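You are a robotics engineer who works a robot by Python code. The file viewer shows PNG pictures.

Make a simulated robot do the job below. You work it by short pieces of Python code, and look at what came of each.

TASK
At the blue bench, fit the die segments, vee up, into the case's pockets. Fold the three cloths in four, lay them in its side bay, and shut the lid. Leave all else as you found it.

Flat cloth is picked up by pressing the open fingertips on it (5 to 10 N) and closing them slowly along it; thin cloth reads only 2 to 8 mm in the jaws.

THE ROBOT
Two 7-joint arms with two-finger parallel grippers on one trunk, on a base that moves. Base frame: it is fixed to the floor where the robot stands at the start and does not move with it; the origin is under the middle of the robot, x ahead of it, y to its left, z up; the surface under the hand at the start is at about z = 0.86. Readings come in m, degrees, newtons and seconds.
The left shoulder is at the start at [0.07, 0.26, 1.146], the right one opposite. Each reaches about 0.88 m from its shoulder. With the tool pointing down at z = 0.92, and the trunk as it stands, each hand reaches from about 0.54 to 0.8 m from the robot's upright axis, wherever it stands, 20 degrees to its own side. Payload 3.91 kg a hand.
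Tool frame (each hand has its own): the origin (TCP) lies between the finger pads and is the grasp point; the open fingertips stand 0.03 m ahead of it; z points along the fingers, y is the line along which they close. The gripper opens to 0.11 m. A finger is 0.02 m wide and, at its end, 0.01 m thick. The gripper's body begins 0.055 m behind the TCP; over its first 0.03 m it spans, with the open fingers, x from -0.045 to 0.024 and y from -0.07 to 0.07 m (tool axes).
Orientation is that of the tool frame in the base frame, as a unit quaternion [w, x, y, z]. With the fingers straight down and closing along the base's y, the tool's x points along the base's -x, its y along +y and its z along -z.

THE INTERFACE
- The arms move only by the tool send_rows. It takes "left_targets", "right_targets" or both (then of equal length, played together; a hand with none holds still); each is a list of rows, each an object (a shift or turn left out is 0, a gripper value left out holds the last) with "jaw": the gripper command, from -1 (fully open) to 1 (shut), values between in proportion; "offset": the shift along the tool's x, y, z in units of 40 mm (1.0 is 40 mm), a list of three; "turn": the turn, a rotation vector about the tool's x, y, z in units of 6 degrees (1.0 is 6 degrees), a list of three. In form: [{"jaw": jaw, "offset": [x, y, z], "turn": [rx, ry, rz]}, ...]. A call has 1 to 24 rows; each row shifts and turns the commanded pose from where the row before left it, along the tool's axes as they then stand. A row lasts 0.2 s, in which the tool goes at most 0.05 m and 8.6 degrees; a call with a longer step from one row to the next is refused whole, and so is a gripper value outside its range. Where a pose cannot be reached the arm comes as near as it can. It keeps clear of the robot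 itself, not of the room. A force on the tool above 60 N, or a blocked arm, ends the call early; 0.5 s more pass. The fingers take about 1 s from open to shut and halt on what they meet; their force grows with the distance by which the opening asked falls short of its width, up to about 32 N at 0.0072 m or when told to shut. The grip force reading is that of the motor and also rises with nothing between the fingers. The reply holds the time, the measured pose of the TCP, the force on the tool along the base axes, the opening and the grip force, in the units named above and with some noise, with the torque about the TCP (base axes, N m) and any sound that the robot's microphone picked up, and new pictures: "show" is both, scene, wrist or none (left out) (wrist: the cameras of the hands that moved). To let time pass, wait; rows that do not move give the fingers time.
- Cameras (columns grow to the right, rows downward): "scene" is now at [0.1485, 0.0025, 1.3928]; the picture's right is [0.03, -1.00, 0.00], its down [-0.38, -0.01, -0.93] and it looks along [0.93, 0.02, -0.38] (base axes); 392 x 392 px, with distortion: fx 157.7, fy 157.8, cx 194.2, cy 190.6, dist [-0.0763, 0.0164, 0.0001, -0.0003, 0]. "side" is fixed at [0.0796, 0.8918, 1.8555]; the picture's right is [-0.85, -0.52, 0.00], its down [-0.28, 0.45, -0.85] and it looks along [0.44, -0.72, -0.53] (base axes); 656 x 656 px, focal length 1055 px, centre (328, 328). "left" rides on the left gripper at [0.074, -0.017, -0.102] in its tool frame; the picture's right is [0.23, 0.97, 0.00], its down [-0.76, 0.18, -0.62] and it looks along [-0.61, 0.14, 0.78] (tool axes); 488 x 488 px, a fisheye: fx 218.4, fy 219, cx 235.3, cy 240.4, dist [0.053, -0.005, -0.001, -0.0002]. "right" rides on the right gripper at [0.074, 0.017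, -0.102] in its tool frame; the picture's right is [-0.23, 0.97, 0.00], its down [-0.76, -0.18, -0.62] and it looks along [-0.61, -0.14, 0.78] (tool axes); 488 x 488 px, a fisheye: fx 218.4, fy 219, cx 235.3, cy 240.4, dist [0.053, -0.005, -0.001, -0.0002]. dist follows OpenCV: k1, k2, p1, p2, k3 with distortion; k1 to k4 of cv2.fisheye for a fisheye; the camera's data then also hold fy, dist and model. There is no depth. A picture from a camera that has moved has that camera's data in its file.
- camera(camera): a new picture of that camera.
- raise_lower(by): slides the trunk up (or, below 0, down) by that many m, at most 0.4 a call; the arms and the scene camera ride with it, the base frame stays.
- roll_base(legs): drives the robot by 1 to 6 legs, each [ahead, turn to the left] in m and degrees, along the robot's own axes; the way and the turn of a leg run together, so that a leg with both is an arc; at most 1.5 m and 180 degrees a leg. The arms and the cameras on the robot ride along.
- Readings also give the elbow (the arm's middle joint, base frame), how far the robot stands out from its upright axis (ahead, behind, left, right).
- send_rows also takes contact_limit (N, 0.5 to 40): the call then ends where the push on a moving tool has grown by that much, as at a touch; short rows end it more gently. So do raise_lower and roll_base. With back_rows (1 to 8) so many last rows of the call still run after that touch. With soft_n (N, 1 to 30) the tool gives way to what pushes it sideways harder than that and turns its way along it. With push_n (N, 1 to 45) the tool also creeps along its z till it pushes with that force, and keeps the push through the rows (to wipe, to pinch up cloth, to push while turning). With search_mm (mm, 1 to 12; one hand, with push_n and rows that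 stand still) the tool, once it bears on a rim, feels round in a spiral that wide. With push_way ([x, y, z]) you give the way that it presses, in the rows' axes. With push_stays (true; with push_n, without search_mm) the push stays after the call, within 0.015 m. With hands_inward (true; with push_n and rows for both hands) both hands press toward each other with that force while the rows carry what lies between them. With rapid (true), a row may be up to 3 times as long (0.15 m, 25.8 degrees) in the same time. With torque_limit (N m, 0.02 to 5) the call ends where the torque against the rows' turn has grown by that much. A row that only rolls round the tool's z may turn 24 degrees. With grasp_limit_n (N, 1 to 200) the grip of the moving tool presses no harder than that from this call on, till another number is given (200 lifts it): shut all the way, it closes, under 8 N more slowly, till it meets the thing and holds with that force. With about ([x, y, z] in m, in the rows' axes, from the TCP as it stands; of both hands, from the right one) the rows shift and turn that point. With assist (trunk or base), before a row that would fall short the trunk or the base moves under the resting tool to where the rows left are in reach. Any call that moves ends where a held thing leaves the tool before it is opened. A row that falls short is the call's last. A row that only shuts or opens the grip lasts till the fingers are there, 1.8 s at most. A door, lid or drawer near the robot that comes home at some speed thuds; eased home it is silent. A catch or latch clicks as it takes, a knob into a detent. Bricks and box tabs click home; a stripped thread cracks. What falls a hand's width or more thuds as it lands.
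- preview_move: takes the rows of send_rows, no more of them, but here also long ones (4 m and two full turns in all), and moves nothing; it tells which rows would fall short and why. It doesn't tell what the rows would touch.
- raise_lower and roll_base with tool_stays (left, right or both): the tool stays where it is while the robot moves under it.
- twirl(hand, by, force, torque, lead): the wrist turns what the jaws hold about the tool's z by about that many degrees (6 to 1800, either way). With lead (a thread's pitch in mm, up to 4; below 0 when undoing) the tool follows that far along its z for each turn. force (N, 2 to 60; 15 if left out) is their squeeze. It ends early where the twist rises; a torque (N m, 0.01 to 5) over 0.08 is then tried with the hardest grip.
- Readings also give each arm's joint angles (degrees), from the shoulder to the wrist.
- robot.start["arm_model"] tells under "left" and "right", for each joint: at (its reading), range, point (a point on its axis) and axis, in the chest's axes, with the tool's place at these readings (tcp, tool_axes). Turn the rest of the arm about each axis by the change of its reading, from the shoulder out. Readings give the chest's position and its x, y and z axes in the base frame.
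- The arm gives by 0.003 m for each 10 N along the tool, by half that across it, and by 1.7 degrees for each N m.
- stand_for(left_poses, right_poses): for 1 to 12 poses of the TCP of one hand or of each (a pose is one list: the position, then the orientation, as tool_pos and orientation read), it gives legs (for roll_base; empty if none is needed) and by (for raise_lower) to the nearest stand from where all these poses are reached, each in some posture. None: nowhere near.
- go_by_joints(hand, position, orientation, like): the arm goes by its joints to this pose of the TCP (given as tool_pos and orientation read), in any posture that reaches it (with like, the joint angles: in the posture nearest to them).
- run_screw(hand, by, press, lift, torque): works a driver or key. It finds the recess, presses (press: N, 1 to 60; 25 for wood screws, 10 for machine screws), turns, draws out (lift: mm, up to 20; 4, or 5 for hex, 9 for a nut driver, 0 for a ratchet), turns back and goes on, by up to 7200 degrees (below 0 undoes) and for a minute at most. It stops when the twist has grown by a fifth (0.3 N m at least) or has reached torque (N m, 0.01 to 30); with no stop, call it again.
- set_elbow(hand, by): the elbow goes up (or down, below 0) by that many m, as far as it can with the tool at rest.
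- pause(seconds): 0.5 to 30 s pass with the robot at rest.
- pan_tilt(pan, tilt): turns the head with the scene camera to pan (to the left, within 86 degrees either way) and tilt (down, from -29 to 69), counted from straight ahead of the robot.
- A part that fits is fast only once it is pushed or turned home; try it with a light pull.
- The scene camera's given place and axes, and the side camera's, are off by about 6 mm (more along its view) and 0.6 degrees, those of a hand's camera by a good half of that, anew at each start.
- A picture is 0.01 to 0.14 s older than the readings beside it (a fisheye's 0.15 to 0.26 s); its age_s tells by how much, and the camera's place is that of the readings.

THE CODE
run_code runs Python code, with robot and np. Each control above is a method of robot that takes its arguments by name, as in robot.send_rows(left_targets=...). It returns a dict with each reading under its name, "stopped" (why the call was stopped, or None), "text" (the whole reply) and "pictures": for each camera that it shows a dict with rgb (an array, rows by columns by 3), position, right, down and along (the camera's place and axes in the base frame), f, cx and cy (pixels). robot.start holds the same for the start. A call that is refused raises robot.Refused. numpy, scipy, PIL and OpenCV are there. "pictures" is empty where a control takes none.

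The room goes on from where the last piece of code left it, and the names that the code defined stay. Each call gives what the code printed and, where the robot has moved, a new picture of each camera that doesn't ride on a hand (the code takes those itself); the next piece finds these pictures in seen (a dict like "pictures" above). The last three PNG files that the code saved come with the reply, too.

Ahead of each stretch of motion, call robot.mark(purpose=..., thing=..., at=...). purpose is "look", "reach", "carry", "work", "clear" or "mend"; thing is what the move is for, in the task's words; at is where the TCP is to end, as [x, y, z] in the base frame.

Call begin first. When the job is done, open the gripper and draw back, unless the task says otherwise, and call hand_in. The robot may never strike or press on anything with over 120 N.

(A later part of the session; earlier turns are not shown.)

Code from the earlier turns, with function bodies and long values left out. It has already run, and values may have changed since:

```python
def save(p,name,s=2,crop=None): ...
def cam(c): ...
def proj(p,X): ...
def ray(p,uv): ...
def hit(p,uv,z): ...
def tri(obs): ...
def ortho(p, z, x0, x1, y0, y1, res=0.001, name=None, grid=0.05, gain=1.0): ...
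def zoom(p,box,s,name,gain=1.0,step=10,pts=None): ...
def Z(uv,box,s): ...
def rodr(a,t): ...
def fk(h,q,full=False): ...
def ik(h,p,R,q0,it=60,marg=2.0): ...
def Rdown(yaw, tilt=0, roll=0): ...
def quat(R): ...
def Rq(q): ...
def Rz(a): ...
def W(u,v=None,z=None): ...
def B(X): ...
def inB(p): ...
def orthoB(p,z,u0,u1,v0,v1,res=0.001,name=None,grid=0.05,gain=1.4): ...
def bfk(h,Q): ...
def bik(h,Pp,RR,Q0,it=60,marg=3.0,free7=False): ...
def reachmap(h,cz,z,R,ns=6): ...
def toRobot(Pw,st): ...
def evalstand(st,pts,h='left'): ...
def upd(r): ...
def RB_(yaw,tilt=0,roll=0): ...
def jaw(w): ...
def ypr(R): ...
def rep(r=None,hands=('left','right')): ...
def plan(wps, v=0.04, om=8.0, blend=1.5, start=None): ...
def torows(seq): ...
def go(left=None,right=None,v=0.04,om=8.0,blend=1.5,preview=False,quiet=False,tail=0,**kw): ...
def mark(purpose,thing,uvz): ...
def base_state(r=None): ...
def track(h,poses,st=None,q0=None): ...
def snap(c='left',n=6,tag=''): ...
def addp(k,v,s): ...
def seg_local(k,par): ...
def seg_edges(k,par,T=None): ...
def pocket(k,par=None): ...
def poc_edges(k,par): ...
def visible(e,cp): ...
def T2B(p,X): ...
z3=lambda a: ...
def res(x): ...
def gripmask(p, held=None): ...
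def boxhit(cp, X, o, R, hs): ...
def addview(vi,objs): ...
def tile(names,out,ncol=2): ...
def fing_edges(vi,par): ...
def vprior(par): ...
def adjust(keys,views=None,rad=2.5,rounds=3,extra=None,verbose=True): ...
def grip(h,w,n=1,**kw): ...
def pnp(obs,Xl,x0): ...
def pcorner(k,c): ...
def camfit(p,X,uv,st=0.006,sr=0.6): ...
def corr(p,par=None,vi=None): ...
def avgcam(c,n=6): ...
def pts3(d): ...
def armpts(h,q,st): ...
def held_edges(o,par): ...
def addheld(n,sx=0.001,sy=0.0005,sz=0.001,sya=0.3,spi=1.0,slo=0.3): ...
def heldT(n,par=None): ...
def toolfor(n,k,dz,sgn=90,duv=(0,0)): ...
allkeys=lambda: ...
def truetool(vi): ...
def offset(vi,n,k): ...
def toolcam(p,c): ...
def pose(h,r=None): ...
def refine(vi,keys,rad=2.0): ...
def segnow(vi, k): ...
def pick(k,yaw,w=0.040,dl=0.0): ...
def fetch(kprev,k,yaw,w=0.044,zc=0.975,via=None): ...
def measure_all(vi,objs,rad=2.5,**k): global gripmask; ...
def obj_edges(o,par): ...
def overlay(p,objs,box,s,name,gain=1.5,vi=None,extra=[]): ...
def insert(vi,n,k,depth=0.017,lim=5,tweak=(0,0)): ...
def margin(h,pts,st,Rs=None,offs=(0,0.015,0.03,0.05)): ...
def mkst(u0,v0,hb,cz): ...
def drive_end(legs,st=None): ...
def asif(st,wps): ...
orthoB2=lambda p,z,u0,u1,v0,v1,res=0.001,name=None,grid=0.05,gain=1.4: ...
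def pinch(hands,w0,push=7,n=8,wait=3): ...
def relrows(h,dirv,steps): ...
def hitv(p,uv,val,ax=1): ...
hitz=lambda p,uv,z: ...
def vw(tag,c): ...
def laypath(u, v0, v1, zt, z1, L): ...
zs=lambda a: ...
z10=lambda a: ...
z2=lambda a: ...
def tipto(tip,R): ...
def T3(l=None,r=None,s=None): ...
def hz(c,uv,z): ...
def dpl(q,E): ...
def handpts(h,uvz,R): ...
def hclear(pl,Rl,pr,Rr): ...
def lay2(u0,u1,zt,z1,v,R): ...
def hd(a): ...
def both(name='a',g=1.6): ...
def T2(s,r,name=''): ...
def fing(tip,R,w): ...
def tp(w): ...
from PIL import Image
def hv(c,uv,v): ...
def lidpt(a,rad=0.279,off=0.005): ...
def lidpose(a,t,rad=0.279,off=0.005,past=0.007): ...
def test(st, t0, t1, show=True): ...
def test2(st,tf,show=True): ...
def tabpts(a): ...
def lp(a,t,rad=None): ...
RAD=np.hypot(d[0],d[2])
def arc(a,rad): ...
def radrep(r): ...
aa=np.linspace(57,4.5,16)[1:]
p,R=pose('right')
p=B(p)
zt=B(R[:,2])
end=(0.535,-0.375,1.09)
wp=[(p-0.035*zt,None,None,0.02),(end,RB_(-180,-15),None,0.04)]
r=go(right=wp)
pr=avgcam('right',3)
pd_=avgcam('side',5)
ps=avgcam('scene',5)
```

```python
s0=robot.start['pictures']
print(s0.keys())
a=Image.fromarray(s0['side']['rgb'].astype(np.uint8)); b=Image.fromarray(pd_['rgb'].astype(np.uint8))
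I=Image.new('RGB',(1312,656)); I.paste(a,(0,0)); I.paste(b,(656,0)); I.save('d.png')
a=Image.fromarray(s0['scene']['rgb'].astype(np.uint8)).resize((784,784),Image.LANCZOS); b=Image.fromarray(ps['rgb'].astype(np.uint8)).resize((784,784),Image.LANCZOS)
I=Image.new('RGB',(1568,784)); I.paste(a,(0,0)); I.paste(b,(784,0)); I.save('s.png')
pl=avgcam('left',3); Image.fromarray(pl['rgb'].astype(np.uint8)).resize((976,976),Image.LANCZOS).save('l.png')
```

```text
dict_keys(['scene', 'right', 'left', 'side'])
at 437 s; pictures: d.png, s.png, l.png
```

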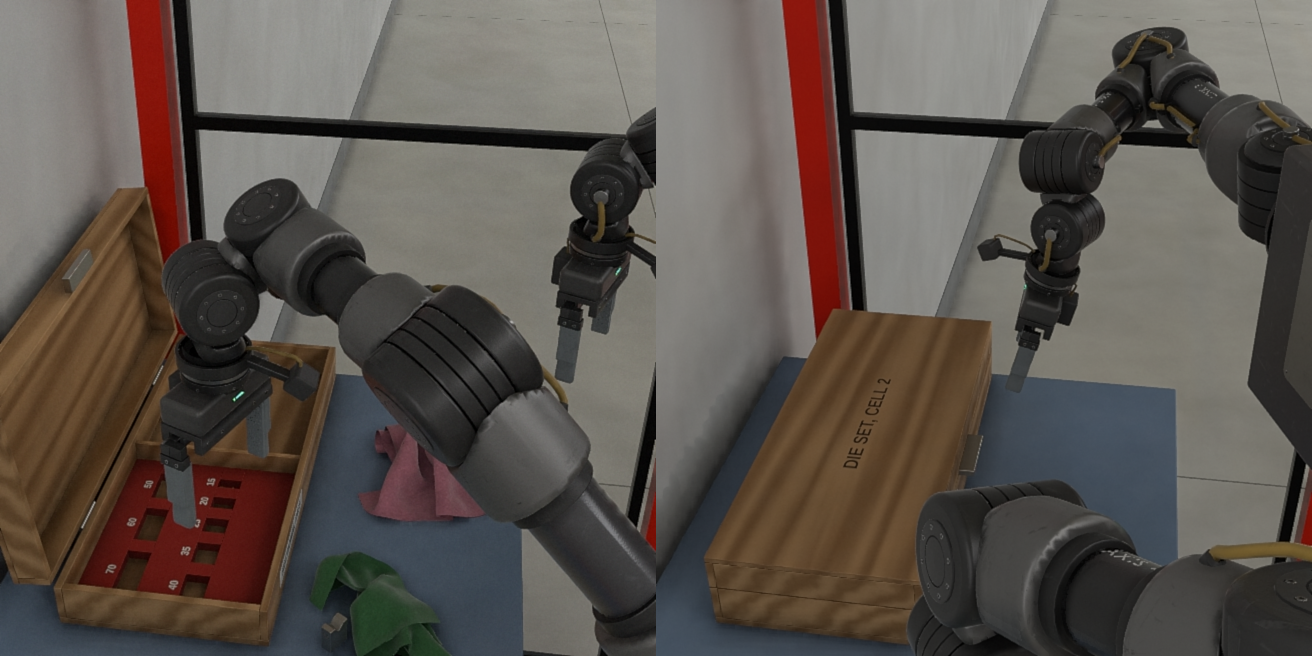

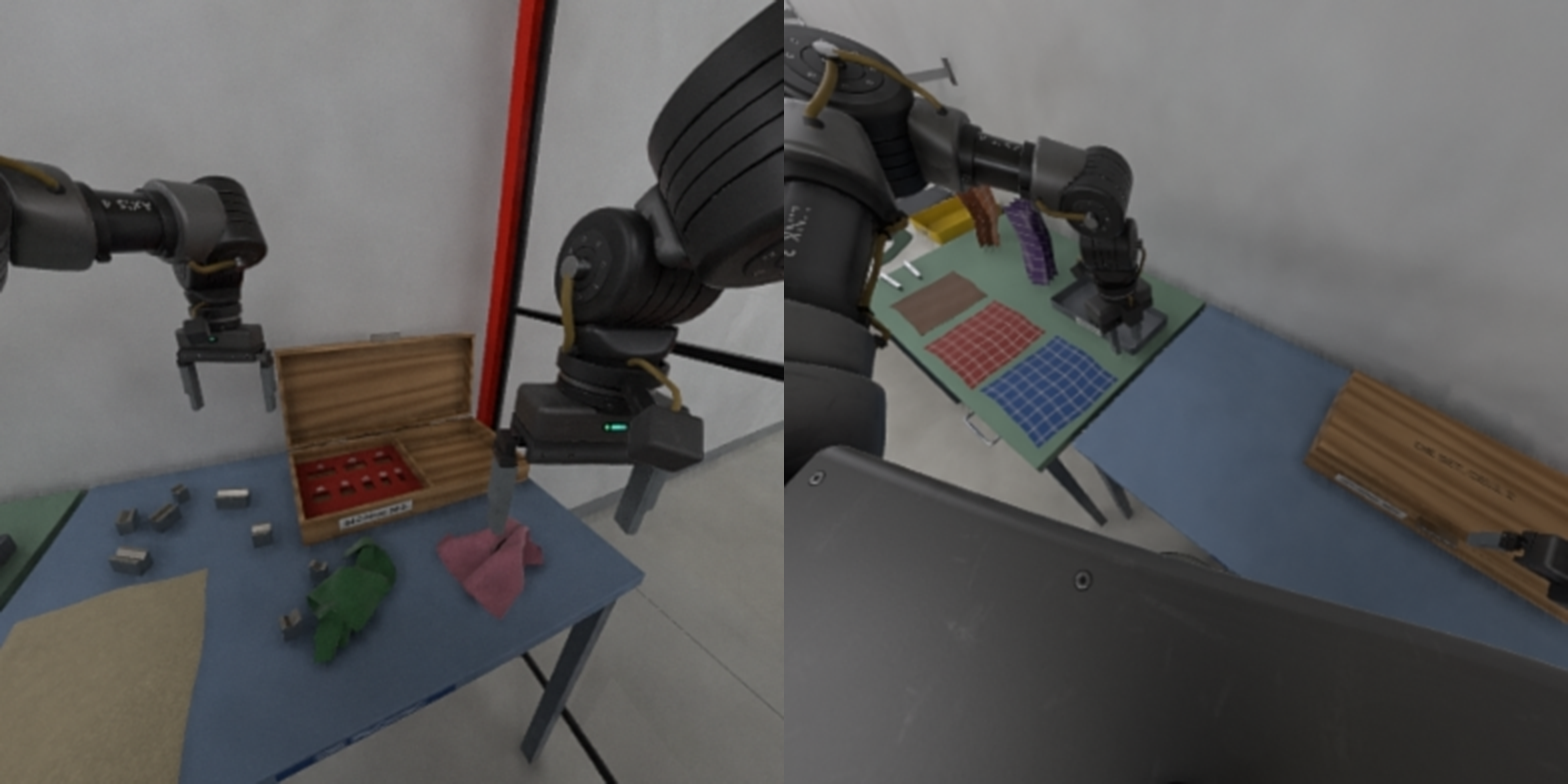

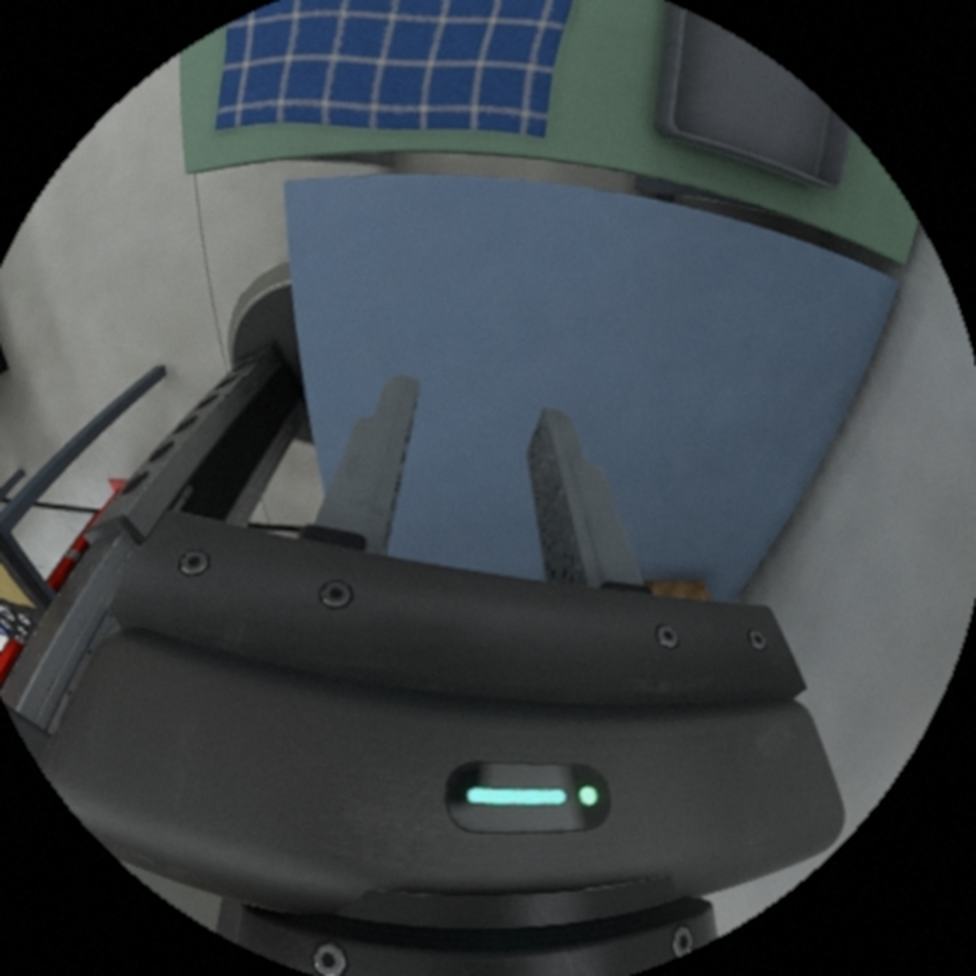

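Request:
hand_in()

```text
Handed in.
```

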